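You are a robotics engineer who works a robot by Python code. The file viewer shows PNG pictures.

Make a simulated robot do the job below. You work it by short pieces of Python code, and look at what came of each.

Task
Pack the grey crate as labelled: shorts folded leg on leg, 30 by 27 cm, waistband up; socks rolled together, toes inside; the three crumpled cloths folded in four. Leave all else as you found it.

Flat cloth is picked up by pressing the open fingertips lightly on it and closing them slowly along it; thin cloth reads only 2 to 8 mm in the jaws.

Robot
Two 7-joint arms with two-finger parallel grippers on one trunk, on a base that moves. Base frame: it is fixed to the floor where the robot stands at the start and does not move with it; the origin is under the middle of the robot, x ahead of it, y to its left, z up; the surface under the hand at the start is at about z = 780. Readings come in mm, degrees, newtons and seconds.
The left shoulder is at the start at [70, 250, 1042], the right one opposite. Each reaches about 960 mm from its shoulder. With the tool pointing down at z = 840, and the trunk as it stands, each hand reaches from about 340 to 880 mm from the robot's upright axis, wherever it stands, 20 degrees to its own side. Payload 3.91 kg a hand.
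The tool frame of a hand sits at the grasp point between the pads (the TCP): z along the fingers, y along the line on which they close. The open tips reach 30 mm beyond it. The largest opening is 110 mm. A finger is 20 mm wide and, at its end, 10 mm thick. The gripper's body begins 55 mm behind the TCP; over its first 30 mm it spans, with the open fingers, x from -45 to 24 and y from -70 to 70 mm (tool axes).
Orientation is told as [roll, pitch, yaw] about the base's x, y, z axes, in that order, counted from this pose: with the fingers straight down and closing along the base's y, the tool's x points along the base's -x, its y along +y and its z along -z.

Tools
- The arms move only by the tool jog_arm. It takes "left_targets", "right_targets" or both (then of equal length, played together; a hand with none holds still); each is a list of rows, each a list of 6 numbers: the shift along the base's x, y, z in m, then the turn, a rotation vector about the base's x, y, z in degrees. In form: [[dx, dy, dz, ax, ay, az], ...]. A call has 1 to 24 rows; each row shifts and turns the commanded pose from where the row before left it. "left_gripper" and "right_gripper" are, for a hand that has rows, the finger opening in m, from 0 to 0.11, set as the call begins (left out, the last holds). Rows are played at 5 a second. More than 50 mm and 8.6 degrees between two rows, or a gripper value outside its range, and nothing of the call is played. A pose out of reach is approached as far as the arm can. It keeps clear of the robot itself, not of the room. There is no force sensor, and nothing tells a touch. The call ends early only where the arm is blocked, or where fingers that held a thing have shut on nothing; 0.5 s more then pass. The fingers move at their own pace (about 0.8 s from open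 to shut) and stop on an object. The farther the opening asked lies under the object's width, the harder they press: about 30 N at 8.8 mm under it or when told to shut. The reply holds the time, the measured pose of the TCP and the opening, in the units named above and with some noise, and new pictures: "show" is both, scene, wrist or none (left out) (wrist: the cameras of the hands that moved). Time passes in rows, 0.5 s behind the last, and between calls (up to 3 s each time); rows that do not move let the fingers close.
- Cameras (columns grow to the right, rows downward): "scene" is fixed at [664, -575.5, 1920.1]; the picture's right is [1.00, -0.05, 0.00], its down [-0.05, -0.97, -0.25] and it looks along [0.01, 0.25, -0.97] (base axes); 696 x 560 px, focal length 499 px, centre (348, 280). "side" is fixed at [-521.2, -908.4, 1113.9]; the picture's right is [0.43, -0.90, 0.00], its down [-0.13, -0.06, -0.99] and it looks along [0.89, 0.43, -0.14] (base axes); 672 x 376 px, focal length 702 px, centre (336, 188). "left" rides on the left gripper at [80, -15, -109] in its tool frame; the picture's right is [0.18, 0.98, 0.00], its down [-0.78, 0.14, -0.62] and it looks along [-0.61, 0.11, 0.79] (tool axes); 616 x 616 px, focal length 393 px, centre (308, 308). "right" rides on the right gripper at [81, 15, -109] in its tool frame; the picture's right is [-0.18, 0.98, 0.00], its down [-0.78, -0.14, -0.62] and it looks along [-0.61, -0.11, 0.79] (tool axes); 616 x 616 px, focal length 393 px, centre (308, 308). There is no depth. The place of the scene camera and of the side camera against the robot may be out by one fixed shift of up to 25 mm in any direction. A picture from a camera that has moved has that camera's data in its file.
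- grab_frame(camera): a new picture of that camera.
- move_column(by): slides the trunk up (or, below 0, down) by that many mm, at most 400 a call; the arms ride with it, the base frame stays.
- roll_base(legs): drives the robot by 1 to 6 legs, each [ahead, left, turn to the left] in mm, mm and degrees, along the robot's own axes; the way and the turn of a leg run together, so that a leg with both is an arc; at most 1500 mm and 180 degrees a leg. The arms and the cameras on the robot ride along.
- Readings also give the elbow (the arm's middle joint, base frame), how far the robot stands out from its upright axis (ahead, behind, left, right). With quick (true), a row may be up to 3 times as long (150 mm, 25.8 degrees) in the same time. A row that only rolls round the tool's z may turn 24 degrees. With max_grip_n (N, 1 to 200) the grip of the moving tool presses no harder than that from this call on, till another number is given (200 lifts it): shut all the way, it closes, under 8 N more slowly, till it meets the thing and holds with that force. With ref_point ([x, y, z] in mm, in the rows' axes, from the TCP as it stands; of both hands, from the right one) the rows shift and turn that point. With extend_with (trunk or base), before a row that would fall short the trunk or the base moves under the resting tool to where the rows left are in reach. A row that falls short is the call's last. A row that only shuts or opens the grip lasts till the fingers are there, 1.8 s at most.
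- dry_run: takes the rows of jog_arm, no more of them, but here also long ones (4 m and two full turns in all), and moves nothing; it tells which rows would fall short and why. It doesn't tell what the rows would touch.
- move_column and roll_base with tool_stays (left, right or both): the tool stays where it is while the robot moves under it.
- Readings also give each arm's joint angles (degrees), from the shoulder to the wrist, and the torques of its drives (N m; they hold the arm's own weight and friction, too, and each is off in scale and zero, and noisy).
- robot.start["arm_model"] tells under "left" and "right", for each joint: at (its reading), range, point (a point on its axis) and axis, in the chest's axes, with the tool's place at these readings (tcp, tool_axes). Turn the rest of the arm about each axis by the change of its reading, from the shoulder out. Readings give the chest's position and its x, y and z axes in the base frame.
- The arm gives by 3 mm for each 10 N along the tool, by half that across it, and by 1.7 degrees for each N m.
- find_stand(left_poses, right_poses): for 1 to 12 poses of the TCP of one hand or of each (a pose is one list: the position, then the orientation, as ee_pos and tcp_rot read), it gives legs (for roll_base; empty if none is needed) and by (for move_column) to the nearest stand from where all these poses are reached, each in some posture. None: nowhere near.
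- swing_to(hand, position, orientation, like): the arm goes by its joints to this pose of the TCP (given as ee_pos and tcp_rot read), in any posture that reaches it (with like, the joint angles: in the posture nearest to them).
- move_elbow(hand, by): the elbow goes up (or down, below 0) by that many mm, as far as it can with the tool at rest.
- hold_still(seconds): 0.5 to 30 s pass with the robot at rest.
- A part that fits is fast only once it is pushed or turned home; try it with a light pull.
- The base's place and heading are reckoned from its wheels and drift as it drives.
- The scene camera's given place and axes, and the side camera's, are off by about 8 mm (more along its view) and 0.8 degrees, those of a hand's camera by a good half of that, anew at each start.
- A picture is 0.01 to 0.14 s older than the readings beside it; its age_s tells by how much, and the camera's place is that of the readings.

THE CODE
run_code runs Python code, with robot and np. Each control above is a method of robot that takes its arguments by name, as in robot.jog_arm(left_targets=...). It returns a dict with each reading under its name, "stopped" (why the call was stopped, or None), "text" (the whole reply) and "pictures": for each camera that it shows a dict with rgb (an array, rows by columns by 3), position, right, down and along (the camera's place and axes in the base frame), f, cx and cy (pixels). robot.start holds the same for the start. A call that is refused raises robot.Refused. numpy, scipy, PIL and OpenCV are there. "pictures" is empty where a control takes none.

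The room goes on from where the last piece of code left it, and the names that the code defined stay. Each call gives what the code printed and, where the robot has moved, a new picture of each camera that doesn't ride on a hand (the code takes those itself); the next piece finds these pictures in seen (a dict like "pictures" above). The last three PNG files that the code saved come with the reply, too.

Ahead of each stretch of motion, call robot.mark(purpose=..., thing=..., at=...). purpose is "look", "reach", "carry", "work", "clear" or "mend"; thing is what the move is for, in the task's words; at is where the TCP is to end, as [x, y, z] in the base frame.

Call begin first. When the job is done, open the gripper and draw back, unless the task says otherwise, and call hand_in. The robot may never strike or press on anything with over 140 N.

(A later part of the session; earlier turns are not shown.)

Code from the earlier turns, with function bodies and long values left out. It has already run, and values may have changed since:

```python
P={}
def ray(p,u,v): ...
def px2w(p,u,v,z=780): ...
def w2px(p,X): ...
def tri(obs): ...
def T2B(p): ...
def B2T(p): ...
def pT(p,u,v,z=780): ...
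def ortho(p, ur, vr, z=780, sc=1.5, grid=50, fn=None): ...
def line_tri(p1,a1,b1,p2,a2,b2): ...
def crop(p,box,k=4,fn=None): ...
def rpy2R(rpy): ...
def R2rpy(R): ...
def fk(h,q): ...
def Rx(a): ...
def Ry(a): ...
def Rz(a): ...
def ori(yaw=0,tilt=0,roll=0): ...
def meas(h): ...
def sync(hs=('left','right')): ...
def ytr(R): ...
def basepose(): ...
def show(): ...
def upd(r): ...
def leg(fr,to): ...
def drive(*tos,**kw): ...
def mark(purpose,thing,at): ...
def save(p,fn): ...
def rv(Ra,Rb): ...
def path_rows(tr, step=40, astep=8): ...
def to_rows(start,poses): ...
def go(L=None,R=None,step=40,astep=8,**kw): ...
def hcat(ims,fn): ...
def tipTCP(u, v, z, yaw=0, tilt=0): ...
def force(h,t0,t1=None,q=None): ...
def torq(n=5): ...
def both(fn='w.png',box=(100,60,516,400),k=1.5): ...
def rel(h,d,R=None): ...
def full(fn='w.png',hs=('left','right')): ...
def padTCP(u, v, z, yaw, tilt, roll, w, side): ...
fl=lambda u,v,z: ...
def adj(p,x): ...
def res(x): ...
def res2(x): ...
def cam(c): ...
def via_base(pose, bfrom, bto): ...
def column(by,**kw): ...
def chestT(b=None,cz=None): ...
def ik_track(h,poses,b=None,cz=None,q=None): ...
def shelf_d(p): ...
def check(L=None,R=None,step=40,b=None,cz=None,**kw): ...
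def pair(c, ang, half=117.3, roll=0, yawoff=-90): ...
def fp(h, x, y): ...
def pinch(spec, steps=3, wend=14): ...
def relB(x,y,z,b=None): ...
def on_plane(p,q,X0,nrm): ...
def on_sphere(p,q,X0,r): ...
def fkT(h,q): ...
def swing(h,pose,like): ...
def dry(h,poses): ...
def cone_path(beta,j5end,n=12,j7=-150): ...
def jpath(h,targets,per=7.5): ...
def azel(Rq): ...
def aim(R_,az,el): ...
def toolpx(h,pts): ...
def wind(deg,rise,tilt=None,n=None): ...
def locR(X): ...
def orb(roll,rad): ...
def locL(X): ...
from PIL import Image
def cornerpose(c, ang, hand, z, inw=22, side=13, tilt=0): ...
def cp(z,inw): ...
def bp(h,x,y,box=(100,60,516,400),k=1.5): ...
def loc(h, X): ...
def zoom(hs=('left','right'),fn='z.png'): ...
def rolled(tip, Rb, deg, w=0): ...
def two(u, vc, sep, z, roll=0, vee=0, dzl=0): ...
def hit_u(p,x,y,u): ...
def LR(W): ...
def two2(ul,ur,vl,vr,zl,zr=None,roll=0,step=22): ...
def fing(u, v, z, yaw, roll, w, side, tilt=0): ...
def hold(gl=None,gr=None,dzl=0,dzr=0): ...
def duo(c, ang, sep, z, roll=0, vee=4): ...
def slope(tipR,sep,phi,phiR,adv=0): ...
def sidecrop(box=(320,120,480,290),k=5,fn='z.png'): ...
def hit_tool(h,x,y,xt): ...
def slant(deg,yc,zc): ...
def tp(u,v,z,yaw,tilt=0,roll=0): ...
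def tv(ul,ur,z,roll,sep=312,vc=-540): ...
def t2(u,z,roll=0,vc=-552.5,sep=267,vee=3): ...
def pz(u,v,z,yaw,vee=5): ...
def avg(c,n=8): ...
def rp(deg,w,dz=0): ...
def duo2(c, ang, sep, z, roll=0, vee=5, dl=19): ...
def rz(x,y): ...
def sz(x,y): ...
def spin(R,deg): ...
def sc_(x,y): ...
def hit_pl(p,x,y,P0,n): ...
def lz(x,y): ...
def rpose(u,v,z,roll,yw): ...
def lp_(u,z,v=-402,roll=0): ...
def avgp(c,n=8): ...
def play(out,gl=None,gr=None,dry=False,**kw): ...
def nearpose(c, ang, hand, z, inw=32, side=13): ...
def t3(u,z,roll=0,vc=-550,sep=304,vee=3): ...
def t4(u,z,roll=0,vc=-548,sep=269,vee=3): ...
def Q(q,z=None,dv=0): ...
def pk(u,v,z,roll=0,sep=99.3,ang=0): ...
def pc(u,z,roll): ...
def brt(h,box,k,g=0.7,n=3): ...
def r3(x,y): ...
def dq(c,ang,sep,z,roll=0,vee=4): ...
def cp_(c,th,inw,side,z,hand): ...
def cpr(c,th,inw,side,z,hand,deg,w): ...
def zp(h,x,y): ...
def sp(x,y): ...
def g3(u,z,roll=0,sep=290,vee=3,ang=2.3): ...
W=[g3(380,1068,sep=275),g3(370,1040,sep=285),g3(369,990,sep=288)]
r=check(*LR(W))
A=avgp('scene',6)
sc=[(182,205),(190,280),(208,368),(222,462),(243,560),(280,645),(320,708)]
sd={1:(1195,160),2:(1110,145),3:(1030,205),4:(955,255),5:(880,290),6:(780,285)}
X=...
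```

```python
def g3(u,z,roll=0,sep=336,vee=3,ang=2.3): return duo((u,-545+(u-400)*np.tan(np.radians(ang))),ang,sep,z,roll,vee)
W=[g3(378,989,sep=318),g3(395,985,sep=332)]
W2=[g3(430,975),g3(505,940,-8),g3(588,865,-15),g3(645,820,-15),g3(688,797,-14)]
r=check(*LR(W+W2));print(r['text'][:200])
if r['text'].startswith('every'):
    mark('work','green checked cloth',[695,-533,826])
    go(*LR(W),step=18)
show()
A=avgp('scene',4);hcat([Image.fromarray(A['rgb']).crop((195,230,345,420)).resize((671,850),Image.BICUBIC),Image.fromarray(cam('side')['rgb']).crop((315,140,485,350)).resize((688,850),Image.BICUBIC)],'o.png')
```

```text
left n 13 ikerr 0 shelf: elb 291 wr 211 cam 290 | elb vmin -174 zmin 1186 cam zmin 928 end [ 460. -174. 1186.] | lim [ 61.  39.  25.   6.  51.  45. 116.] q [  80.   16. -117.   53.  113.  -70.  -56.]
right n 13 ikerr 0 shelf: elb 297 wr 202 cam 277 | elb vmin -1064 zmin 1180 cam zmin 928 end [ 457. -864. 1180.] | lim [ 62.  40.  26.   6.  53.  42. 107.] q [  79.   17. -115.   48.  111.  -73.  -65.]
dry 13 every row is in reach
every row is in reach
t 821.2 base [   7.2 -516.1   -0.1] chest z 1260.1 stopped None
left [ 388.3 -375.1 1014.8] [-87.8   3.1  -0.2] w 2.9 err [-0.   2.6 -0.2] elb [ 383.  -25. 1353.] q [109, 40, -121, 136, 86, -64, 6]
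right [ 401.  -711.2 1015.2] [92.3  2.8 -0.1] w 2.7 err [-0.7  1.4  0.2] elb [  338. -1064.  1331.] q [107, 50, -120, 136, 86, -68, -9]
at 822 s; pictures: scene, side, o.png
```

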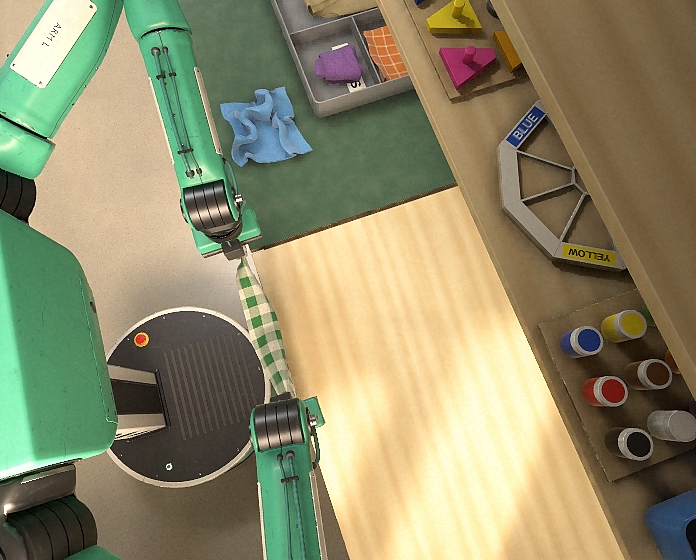

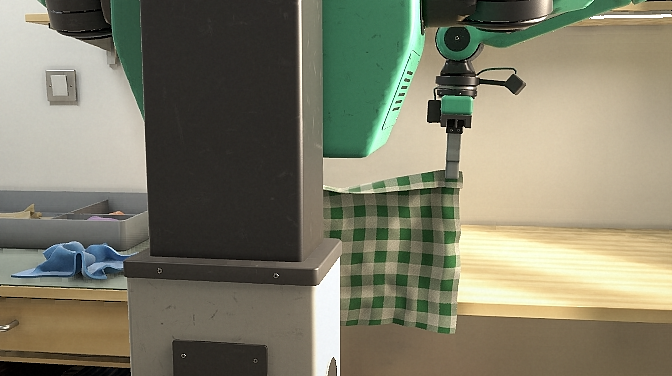

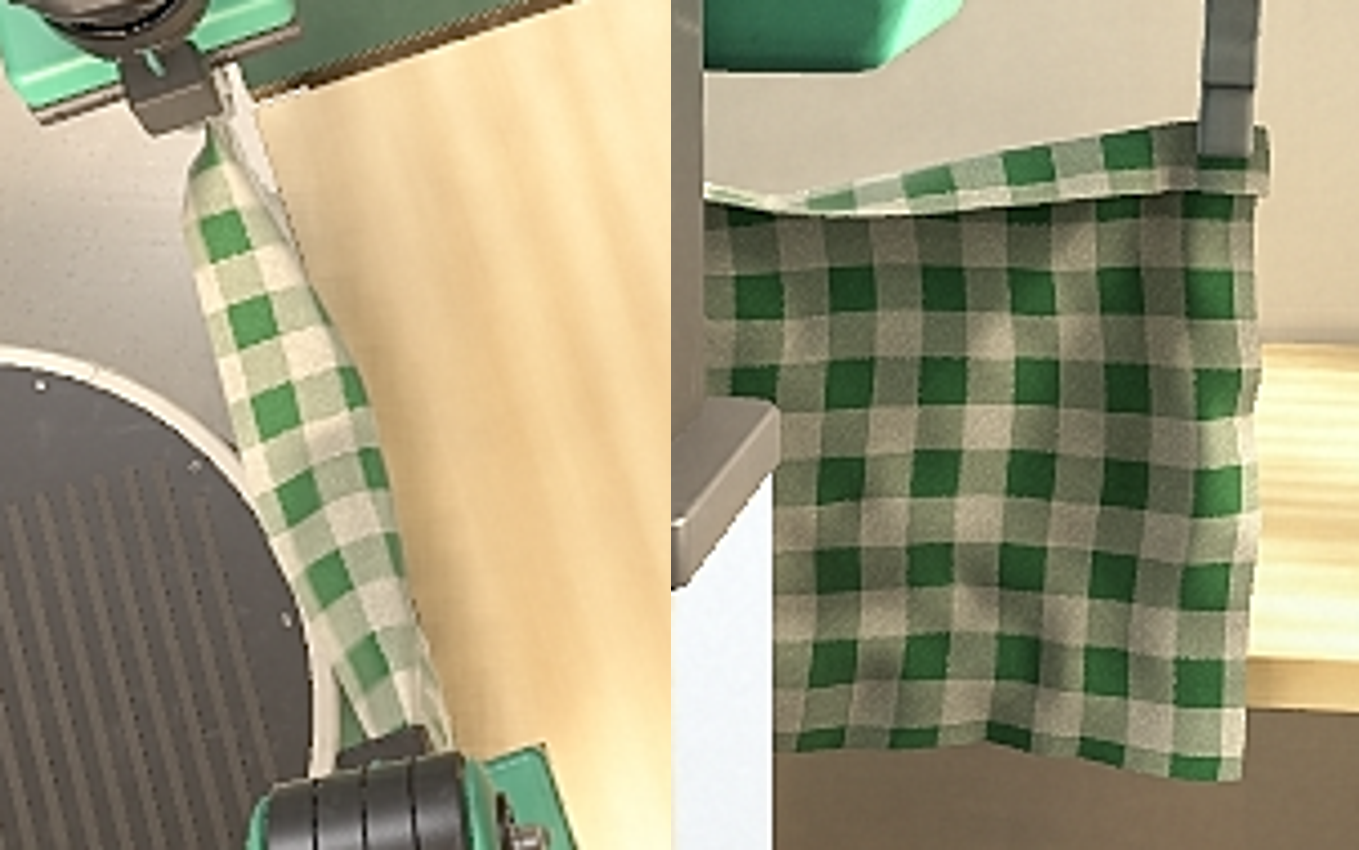

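```python
go(*LR(W2),step=22)
show();full('w.png')
ortho(avgp('scene',4),(370,780),(-790,-330),779,2,50,'o.png')
```

```text
t 828.2 base [   7.2 -516.1   -0.1] chest z 1260.5 stopped None
left [ 688.2 -362.   826. ] [-87.1   2.9 -13.8] w 2.9 err [-0.2  1.7 -0.1] elb [ 460. -166. 1191.] q [81, 17, -117, 56, 112, -70, -54]
right [ 702.7 -701.7  826.4] [91.7  2.9 14. ] w 2.7 err [0.7 0.9 0.3] elb [ 457. -872. 1184.] q [80, 18, -115, 51, 110, -73, -63]
at 828 s; pictures: scene, side, w.png, o.png
```

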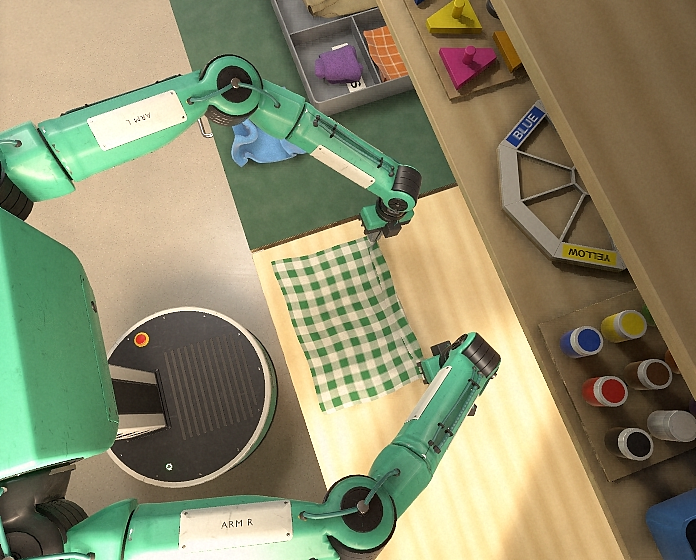

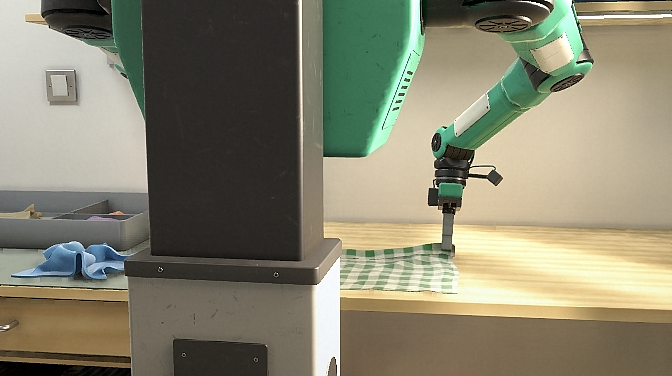

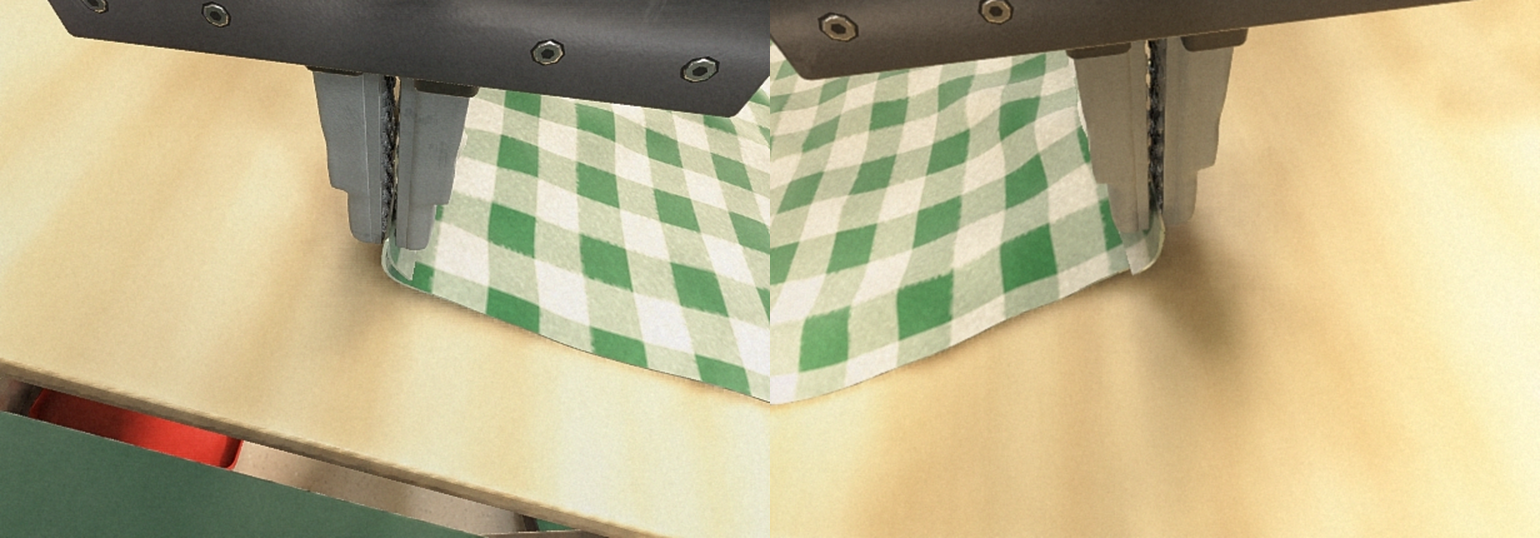

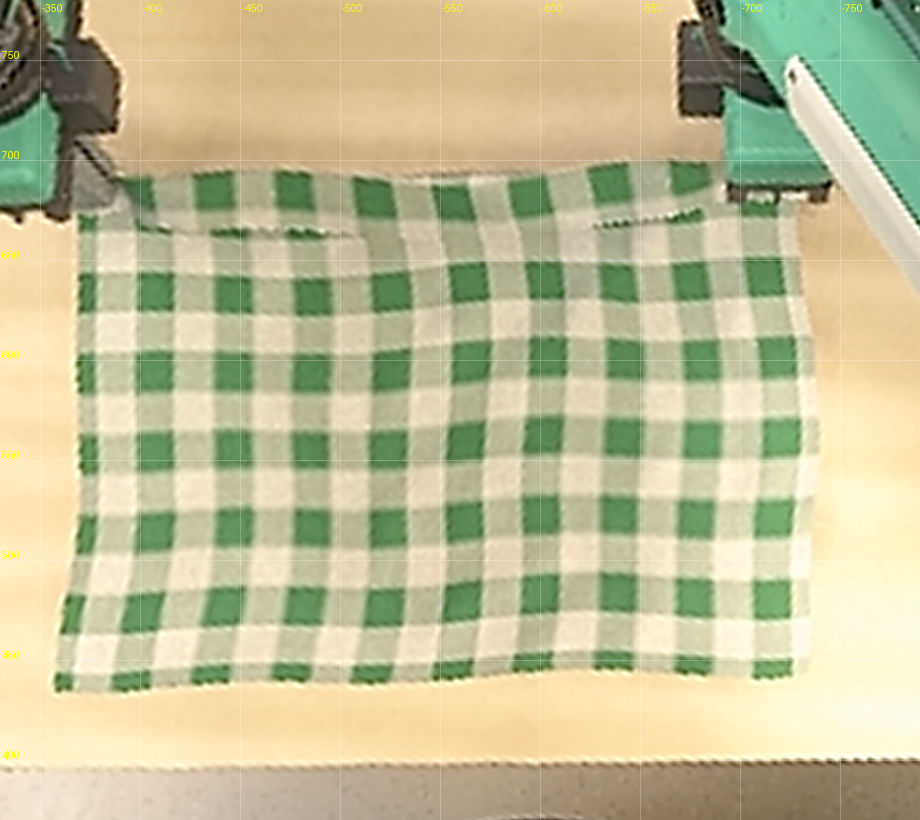

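```python
W=[g3(696,794,-16)]
W2=[g3(704,793,-16),g3(722,800,-14),g3(735,822,-10),g3(728,850,-5)]
r=check(*LR(W+W2));print(r['text'][:200])
if r['text'].startswith('every'):
    mark('clear','green checked cloth',[730,-533,880])
    go(*LR(W),step=10)
    go(*LR(W2),step=12,gl=14,gr=14)
show();full('w.png')
ortho(avgp('scene',4),(370,780),(-790,-330),779,2,50,'o.png')
```

```text
left n 5 ikerr 0 shelf: elb 282 wr 193 cam 278 | elb vmin -210 zmin 1171 cam zmin 922 end [ 463. -162. 1225.] | lim [ 84.  34.  30.  38.  50.  40. 109.] q [  86.   18. -117.   57.  109.  -66.  -52.]
right n 5 ikerr 0 shelf: elb 287 wr 193 cam 278 | elb vmin -878 zmin 1163 cam zmin 922 end [ 459. -878. 1217.] | lim [ 86.  33.  32.  31.  51.  37. 100.] q [  84.   19. -115.   53.  108.  -69.  -61.]
dry 5 every row is in reach
every row is in reach
t 831.3 base [   7.2 -516.1   -0.1] chest z 1260.4 stopped None
left [ 724.  -359.9  879.9] [-87.5   2.9  -5.1] w 13.9 err [0.2 2.4 0.1] elb [ 461. -155. 1228.] q [86, 19, -117, 60, 108, -66, -51]
right [ 737.2 -700.9  880.6] [92.2  3.2  5.1] w 13.8 err [-0.2  0.2  0.8] elb [ 458. -887. 1220.] q [85, 20, -114, 56, 107, -68, -60]
at 831 s; pictures: scene, side, w.png, o.png
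```

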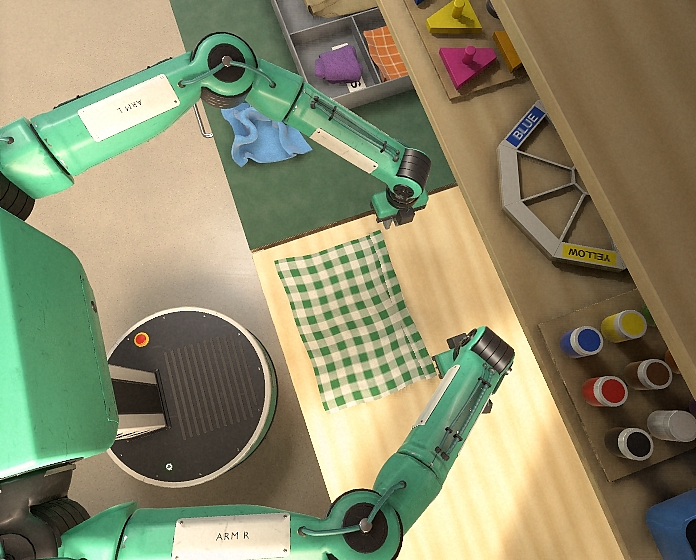

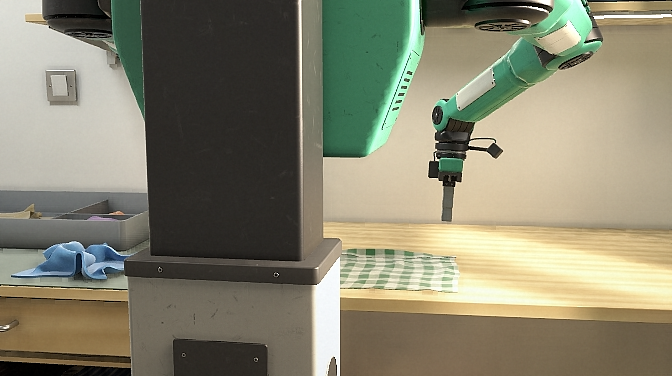

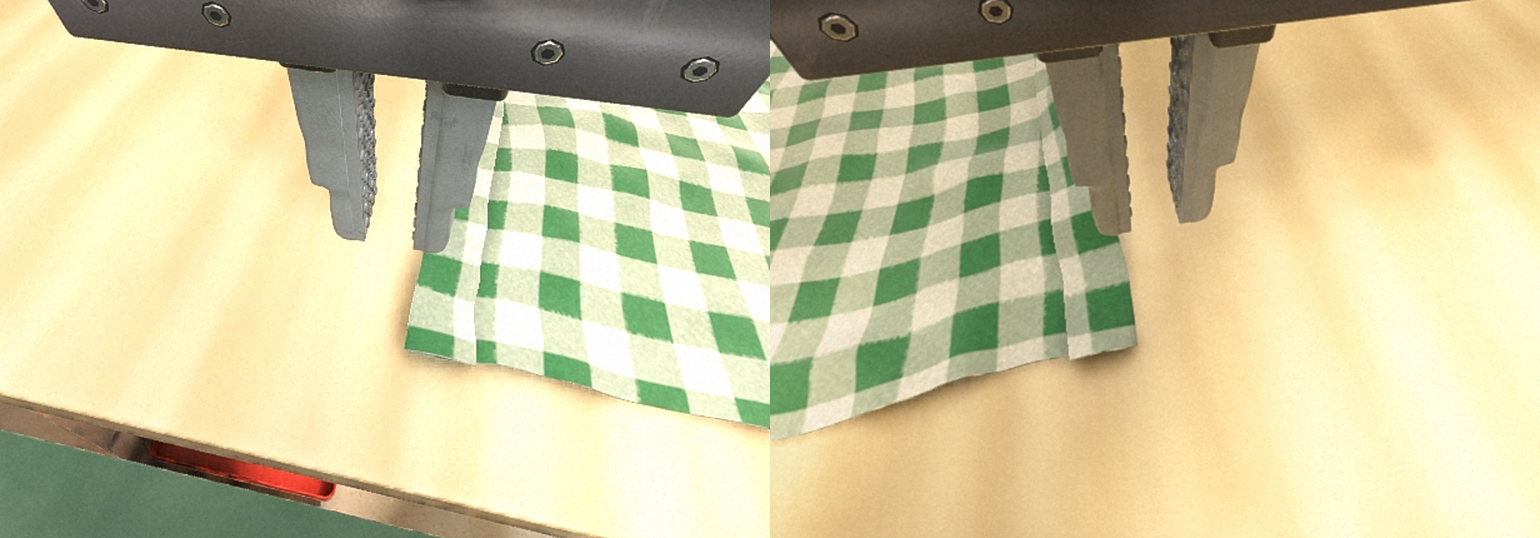

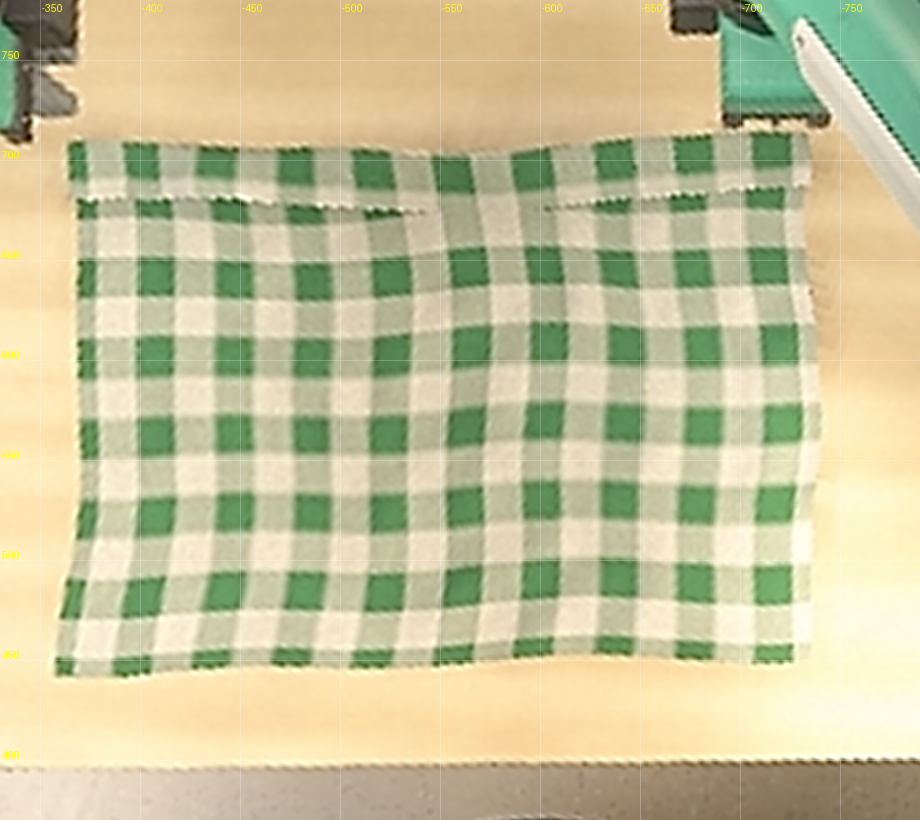

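```python
pl=avgp('left',3);pr=avgp('right',3)
hcat([ortho(pl,(520,740),(-520,-330),779,3.6,20),ortho(pr,(520,740),(-750,-560),779,3.6,20)],'o.png')
```

```text
at 831 s; pictures: o.png
```

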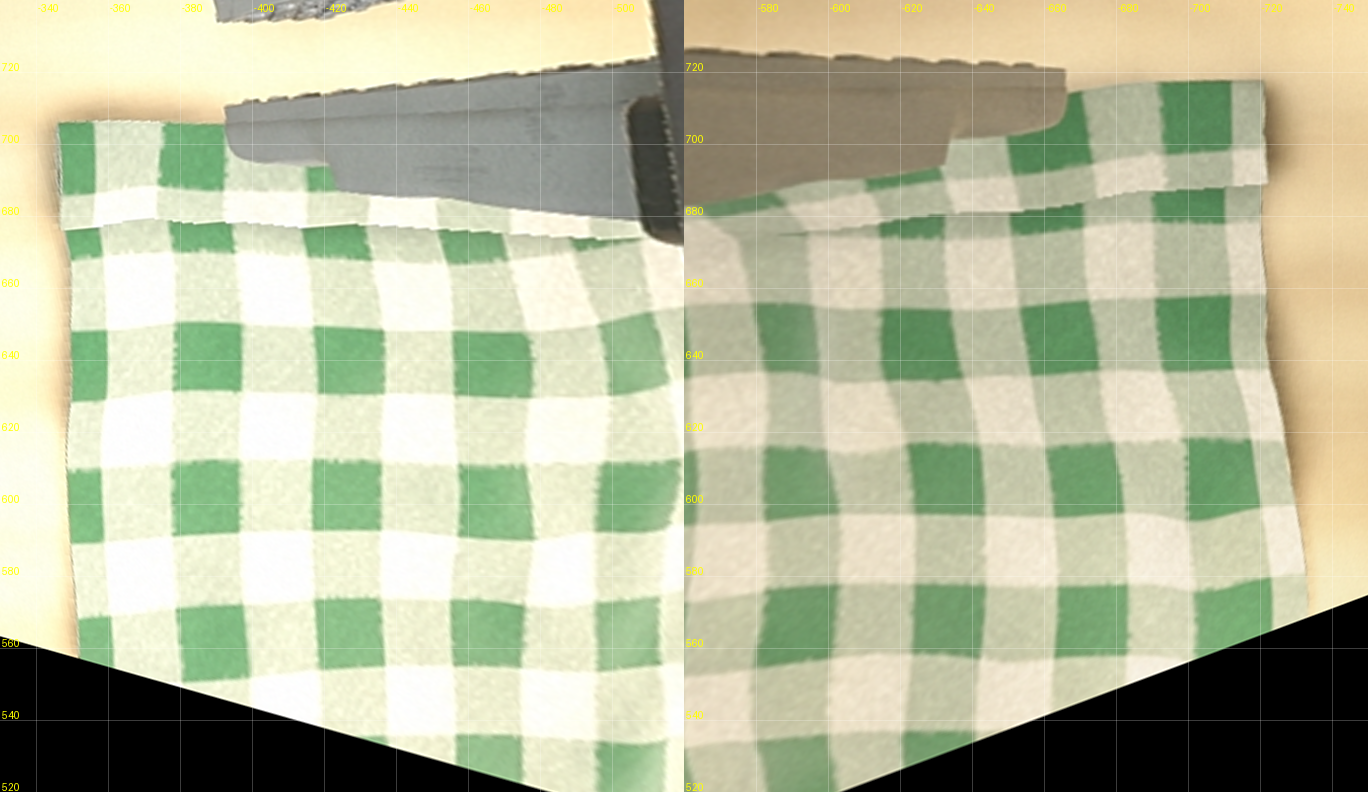

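```python
L=[tp(680,-370,855,-88,2,-2),tp(610,-382,825,-89,0),tp(591,-384,792,-89,0)]
R=[tp(690,-698,855,92,2,-2),tp(616,-695,825,92,0),tp(597,-695,792,92,0)]
r=check(L,R);print(r['text'][:200])
if r['text'].startswith('every'):
    mark('reach','green checked cloth',[591,-384,807])
    go(L,R,step=30,gl=48,gr=48)
pl=avgp('left',3);pr=avgp('right',3)
hcat([ortho(pl,(530,650),(-450,-330),779,5.6,10),ortho(pr,(535,655),(-750,-630),779,5.6,10)],'o.png');show()
```

```text
left n 6 ikerr 0 shelf: elb 285 wr 192 cam 277 | elb vmin -145 zmin 1236 cam zmin 931 end [ 452. -125. 1238.] | lim [ 79.  43.  20.  56.  59.  51. 125.] q [  88.   23. -127.   88.   90.  -52.  -23.]
right n 6 ikerr 0 shelf: elb 292 wr 191 cam 275 | elb vmin -946 zmin 1229 cam zmin 931 end [ 434. -945. 1232.] | lim [ 80.  45.  22.  56.  59.  49. 117.] q [  87.   29. -125.   88.   88.  -54.  -31.]
dry 6 every row is in reach
every row is in reach
t 833.2 base [   7.2 -516.    -0.1] chest z 1263.9 stopped None
left [ 591.2 -381.9  821.6] [-88.8  -0.    0.1] w 47.8 err [ 0.2  2.1 -0.4] elb [ 448. -115. 1230.] q [86, 25, -124, 89, 86, -54, -22]
right [ 596.7 -694.7  822.4] [92.  -0.1 -0.1] w 47.7 err [-0.3  0.3  0.4] elb [ 436. -945. 1239.] q [88, 29, -126, 89, 88, -53, -30]
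at 833 s; pictures: scene, side, o.png
```

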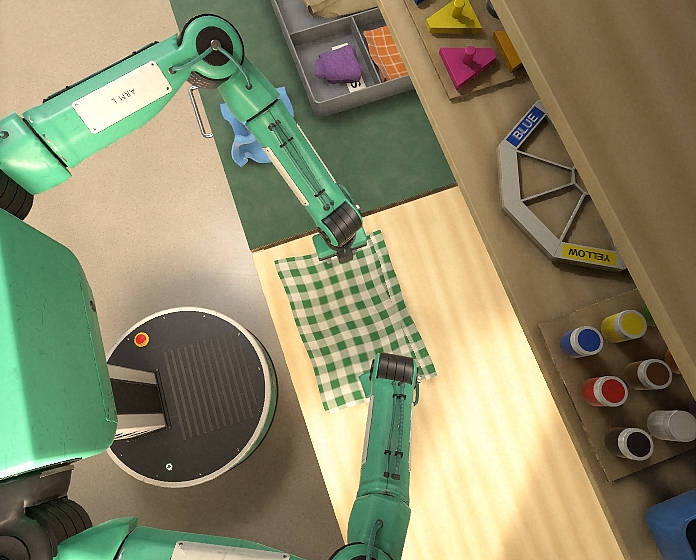

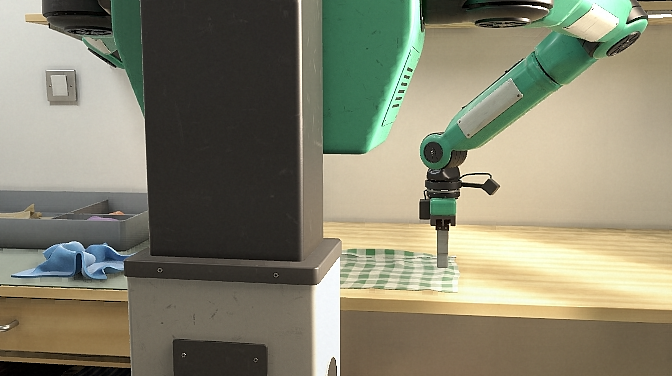

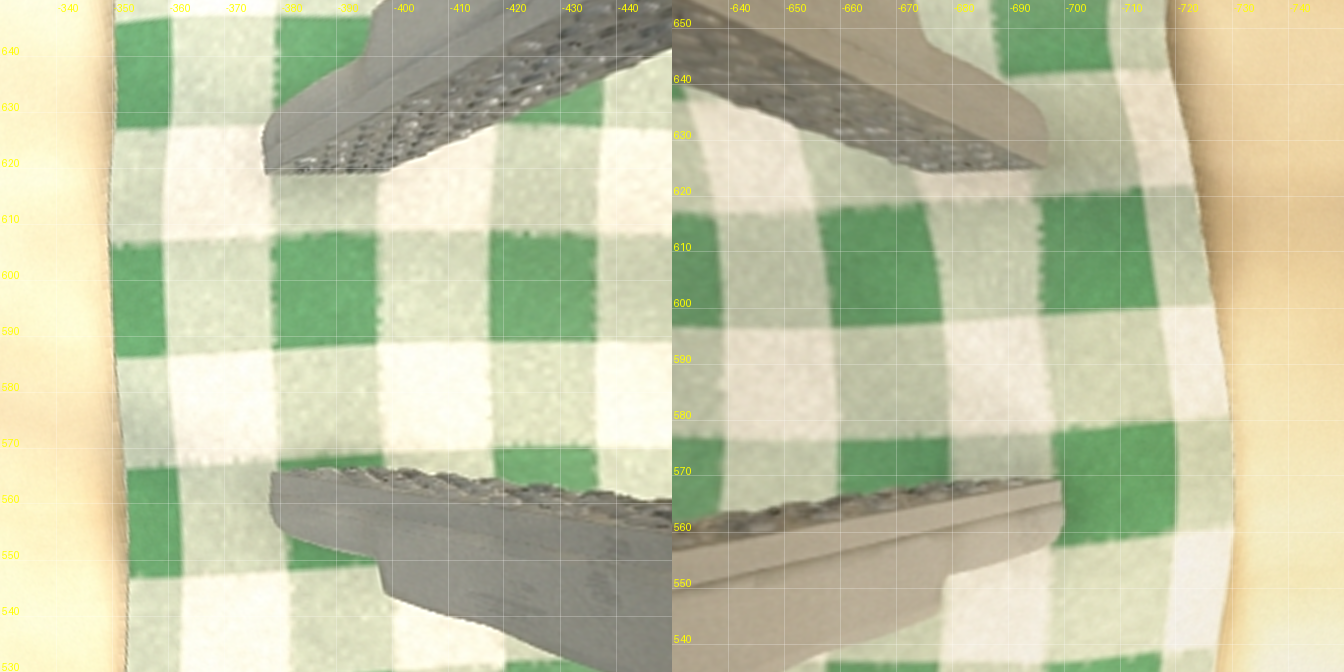

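```python
go([tp(588,-385,783,-87.5),tp(588,-385,777.2,-87.5)],[tp(599.5,-695,783,93),tp(599.5,-695,777.9,93)],step=10)
zoom(fn='z0.png');show()
hold(36,36)
zoom(fn='z1.png')
```

```text
t 833.9 base [   7.2 -516.1   -0.1] chest z 1263.9 stopped None
left [ 588.5 -383.4  808.8] [-87.5  -0.    0. ] w 47.8 err [0.5 1.6 1.6] elb [ 448. -118. 1221.] q [85, 24, -124, 88, 86, -54, -21]
right [ 599.1 -694.4  809. ] [93.  -0.1 -0.1] w 47.7 err [-0.4  0.6  1.1] elb [ 437. -940. 1229.] q [86, 28, -126, 87, 87, -52, -32]
at 835 s; pictures: scene, side, z0.png, z1.png
```

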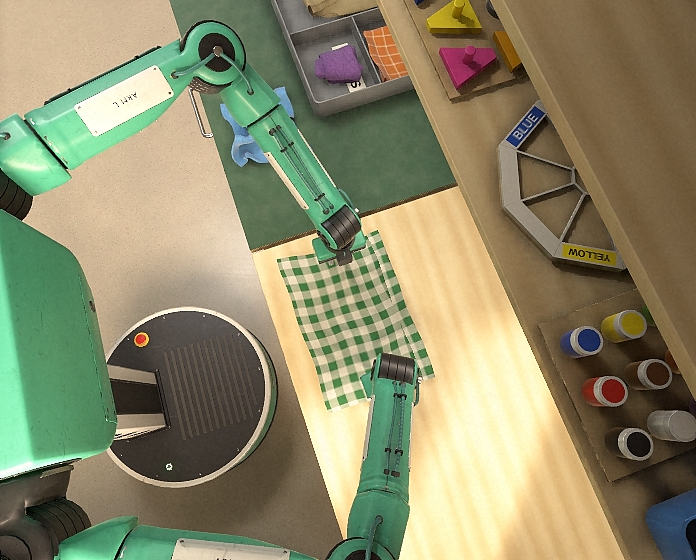

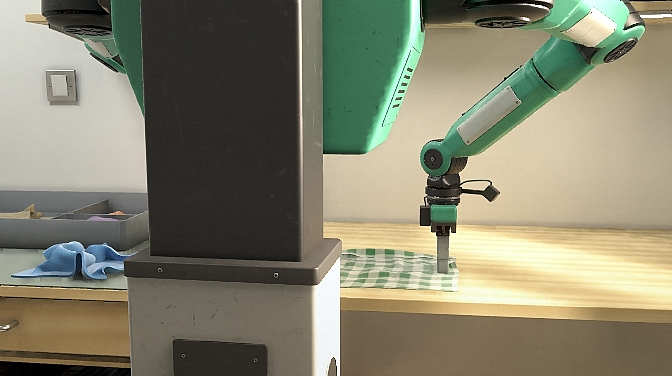

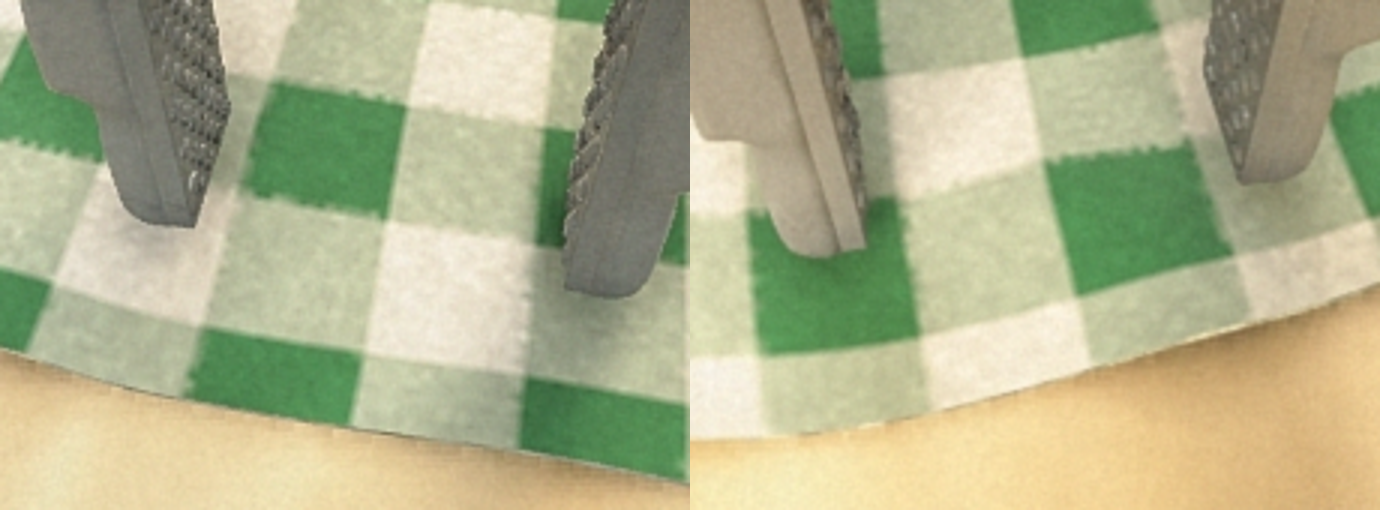

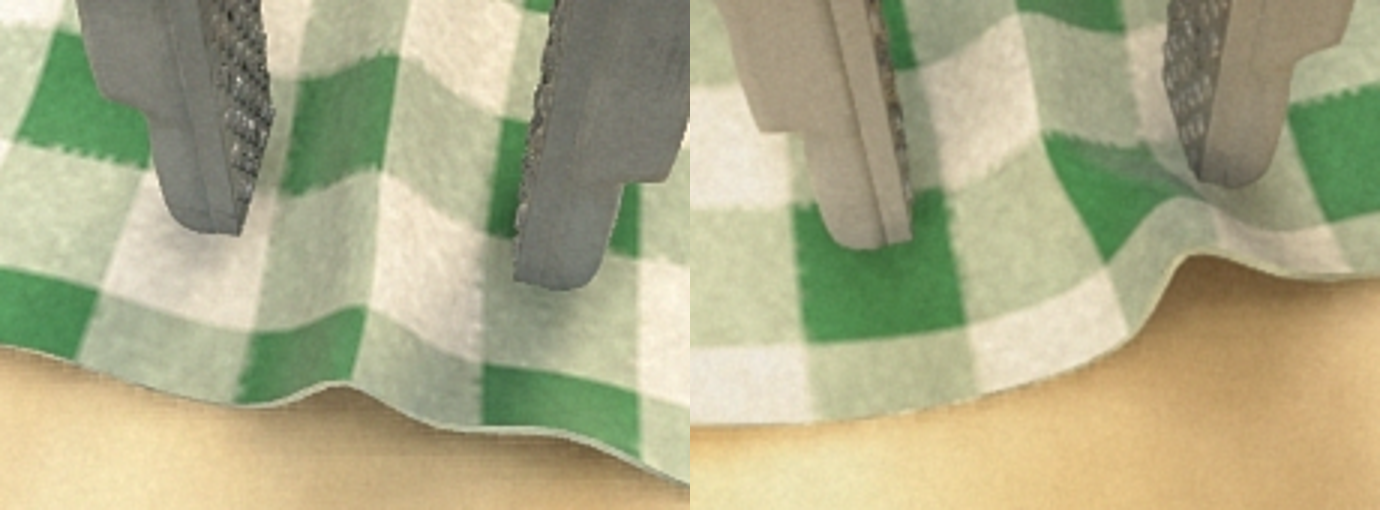

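```python
hold(22,24)
zoom(fn='z1.png')
```

```text
at 840 s; pictures: scene, side, z1.png
```

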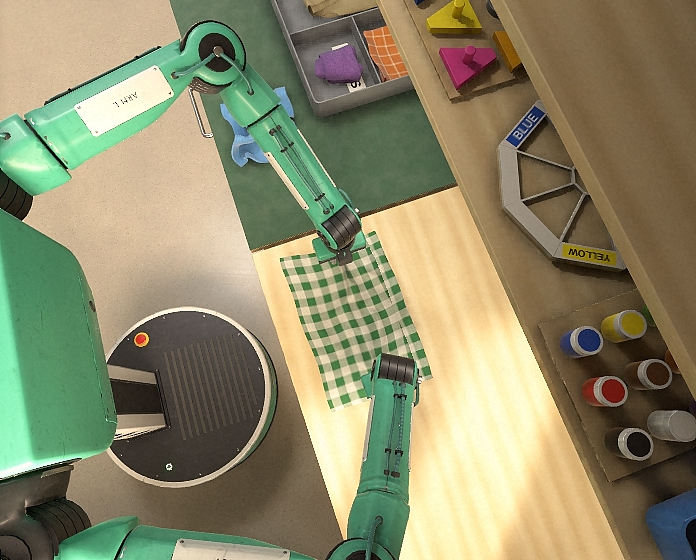

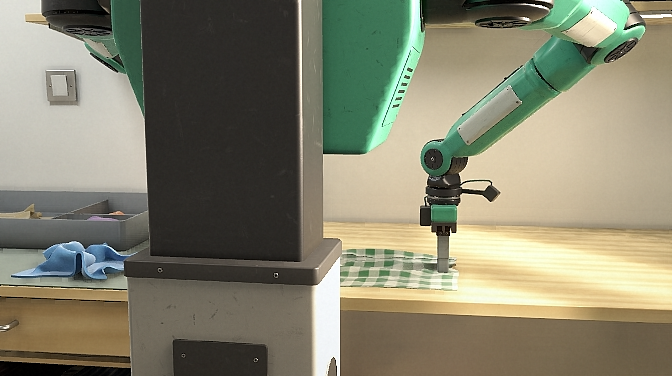

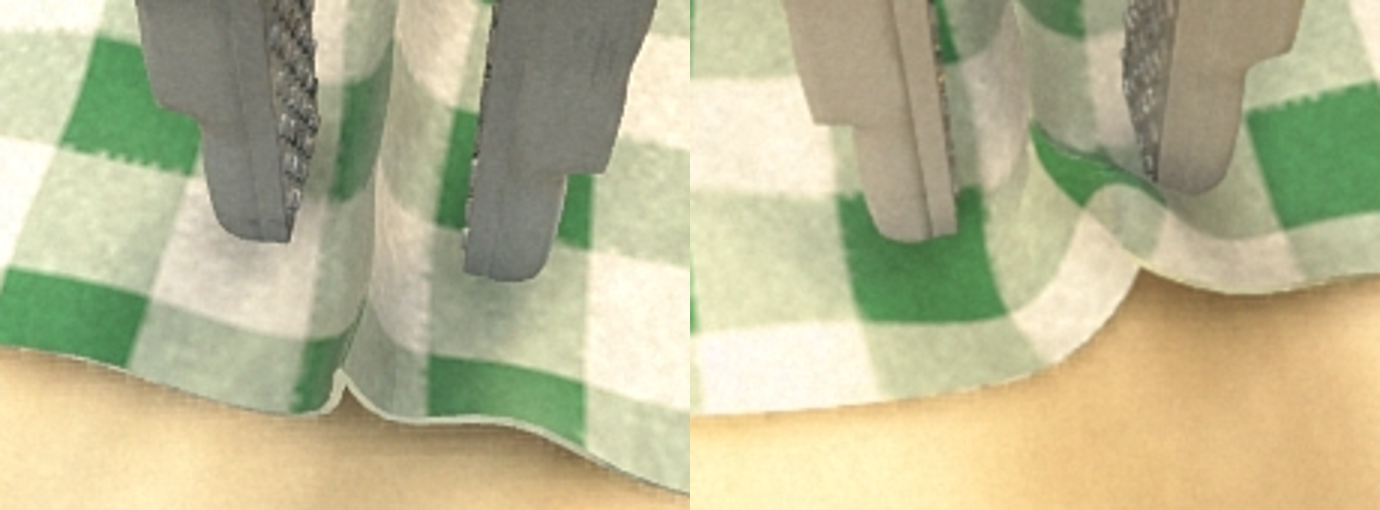

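```python
hold(0,0)
zoom(fn='z1.png');show()
ortho(avgp('scene',4),(370,780),(-790,-330),779,2,50,'o.png')
```

```text
t 842.1 base [   7.2 -516.1   -0.1] chest z 1263.7 stopped None
left [ 589.6 -383.6  808.9] [-87.3  -0.2  -0.1] w 2.2 err [1.6 1.4 1.7] elb [ 449. -119. 1220.] q [85, 24, -124, 88, 86, -54, -21]
right [ 599.4 -694.5  809.1] [93.  -0.1  0.1] w 2.9 err [-0.1  0.5  1.2] elb [ 437. -940. 1228.] q [86, 28, -126, 87, 88, -52, -32]
at 842 s; pictures: scene, side, z1.png, o.png
```

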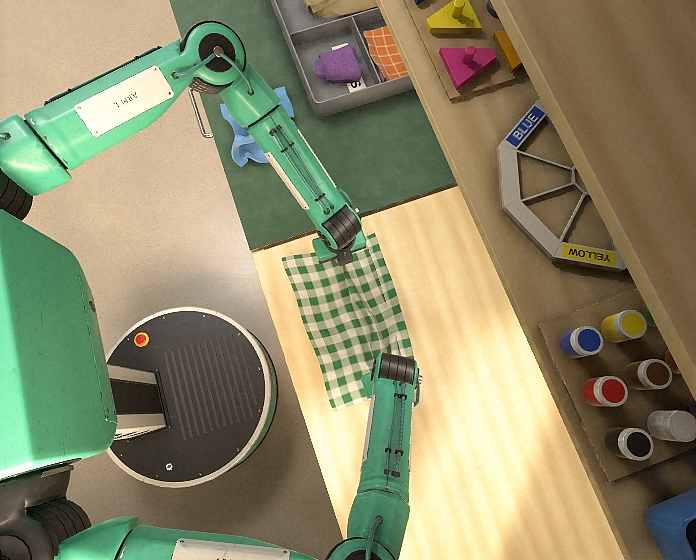

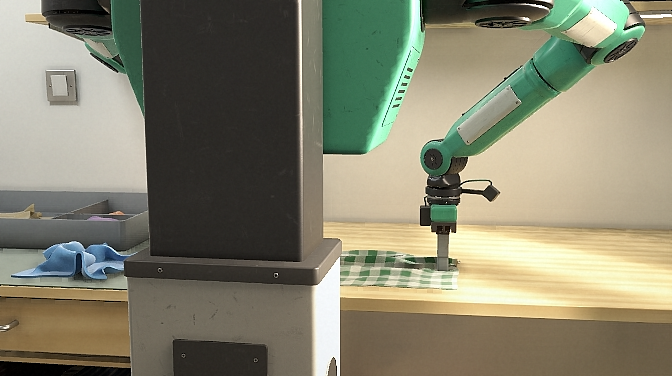

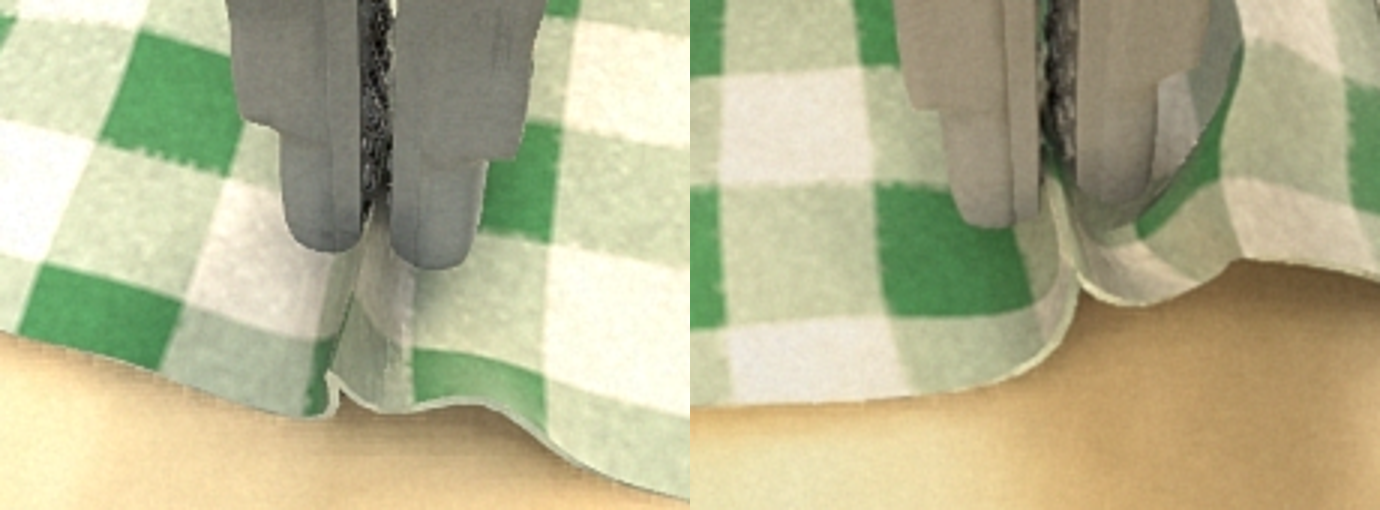

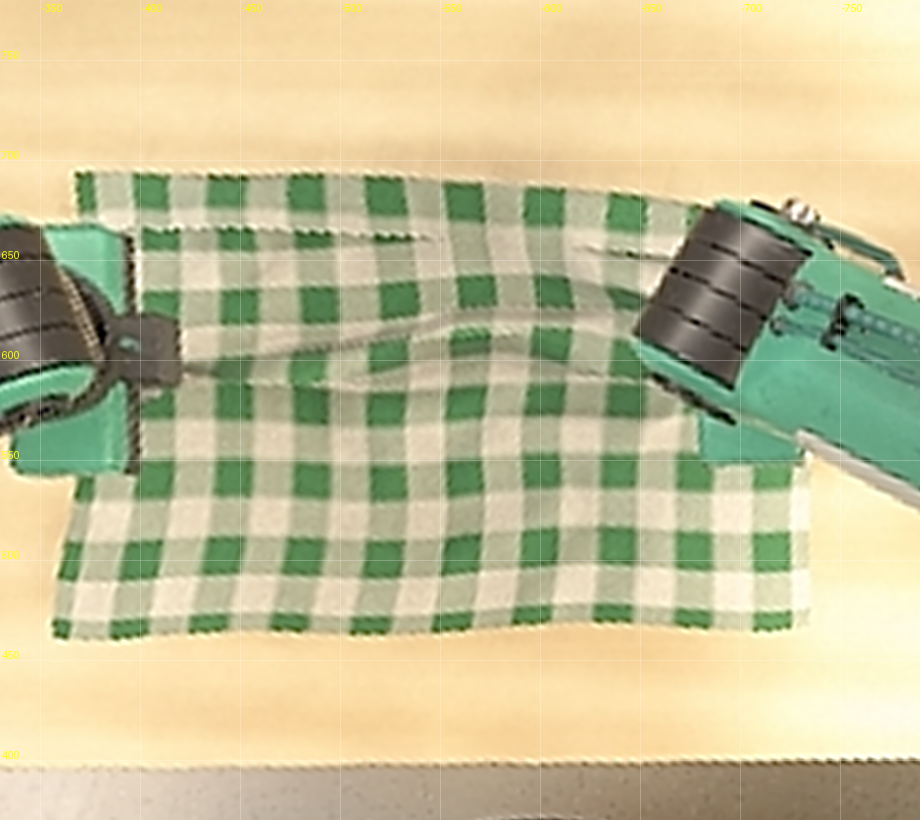

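```python
def g4(u,z,roll=0,sep=311.5,vee=0,ang=2.2): return duo((u,-540+(u-594)*np.tan(np.radians(ang))),ang,sep,z,roll,vee)
W=[g4(594,800),g4(592,850,vee=1),g4(580,915,vee=2),g4(540,955,vee=2),g4(470,960,vee=2)]
r=check(*LR(W));print(r['text'][:200])
if r['text'].startswith('every'):
    mark('work','green checked cloth',[470,-545,990])
    go(*LR(W),step=22)
show();full('w.png');sidecrop((315,150,485,320),5)
```

```text
left n 9 ikerr 0 shelf: elb 296 wr 211 cam 270 | elb vmin -115 zmin 1232 cam zmin 939 end [ 407.  -50. 1335.] | lim [ 66.  48.  24.  22.  71.  51. 150.] q [ 104.   35. -120.  122.   88.  -63.   -4.]
right n 9 ikerr 0 shelf: elb 308 wr 201 cam 257 | elb vmin -1026 zmin 1239 cam zmin 939 end [  372. -1026.  1339.] | lim [ 64.  52.  22.  23.  70.  52. 140.] q [ 106.   43. -124.  121.   89.  -63.  -17.]
dry 9 every row is in reach
every row is in reach
t 845.8 base [   7.2 -516.1   -0.1] chest z 1260.3 stopped None
left [ 464.7 -385.8  990.1] [-87.7   2.2   0.1] w 2.2 err [0.7 2.3 0.1] elb [ 403.  -45. 1335.] q [105, 36, -120, 123, 88, -63, -4]
right [ 475.6 -701.4  990.7] [92.4  2.   0.3] w 2.9 err [-0.4  0.   0.7] elb [  371. -1028.  1338.] q [107, 43, -123, 122, 90, -64, -17]
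at 847 s; pictures: scene, side, w.png, z.png
```

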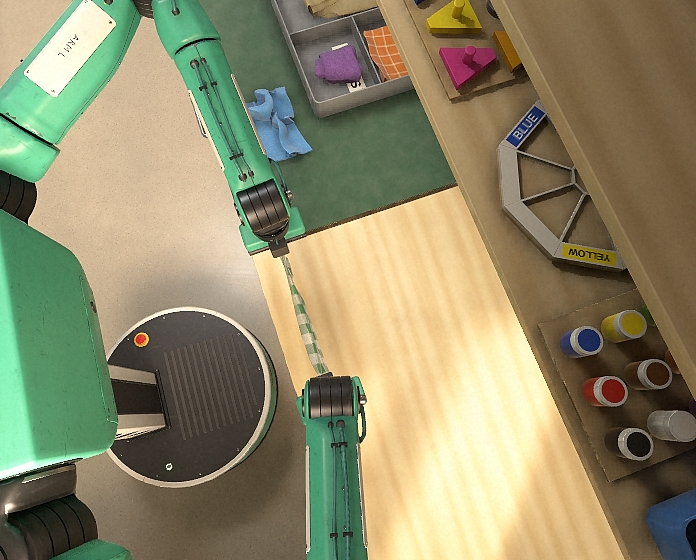

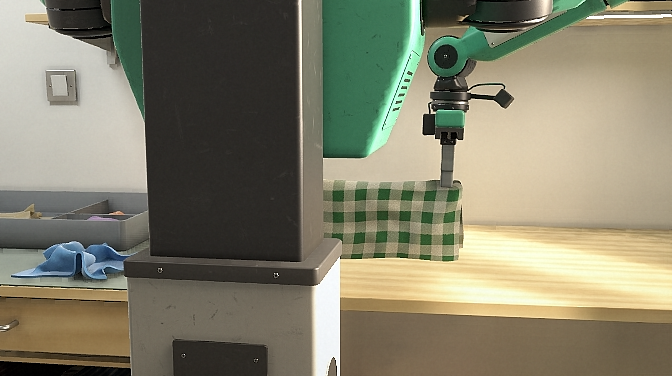

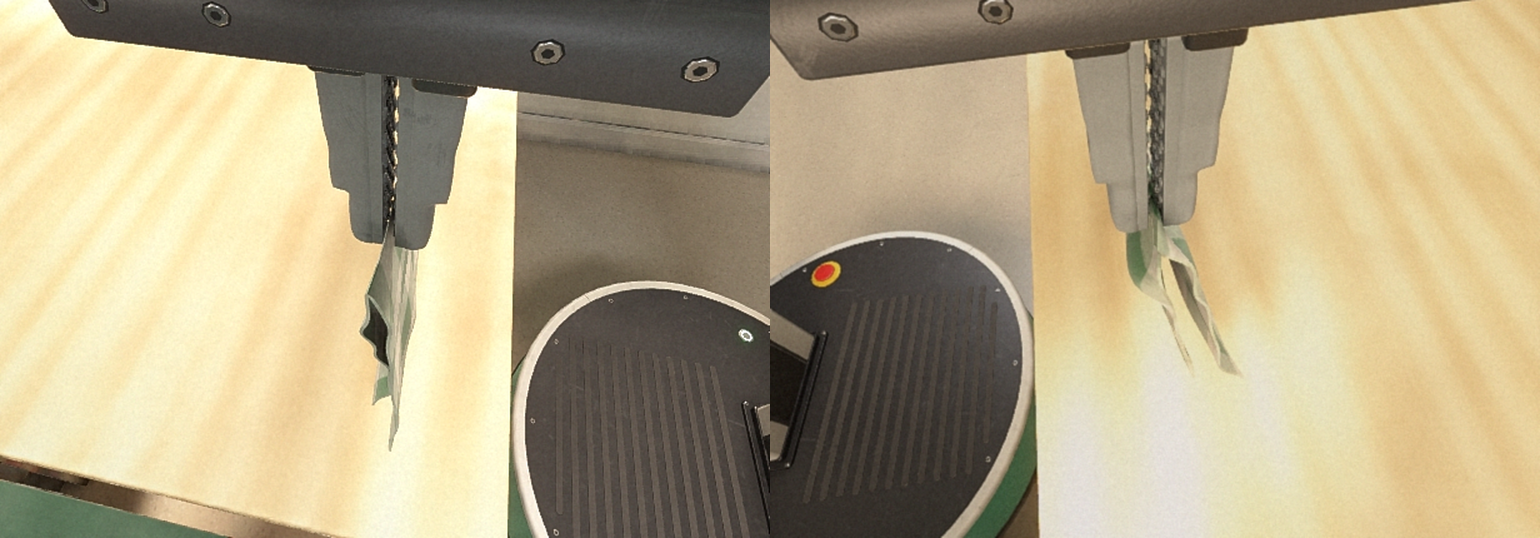

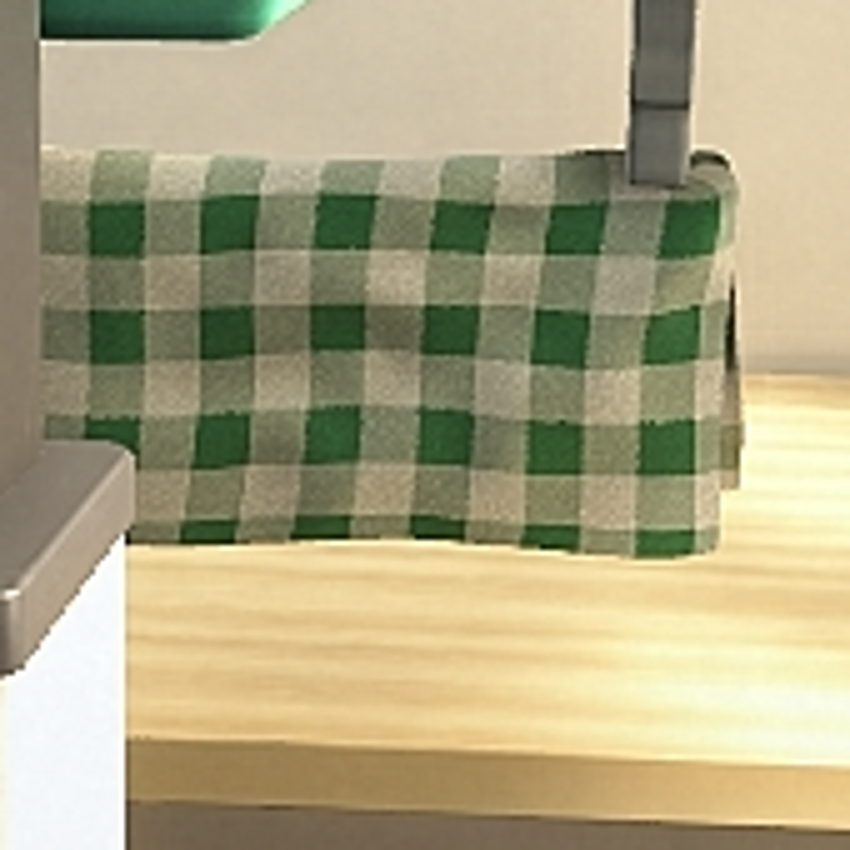

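```python
a=brt('left',(270,90,350,250),6,g=1.3,n=6);b=brt('right',(215,100,345,260),6,g=1.3,n=6)
A=avgp('scene',8);c=Image.fromarray(A['rgb']).crop((275,250,345,380)).resize((517,960),Image.BICUBIC)
hcat([a,b,c],'o.png')
```

```text
at 847 s; pictures: o.png
```

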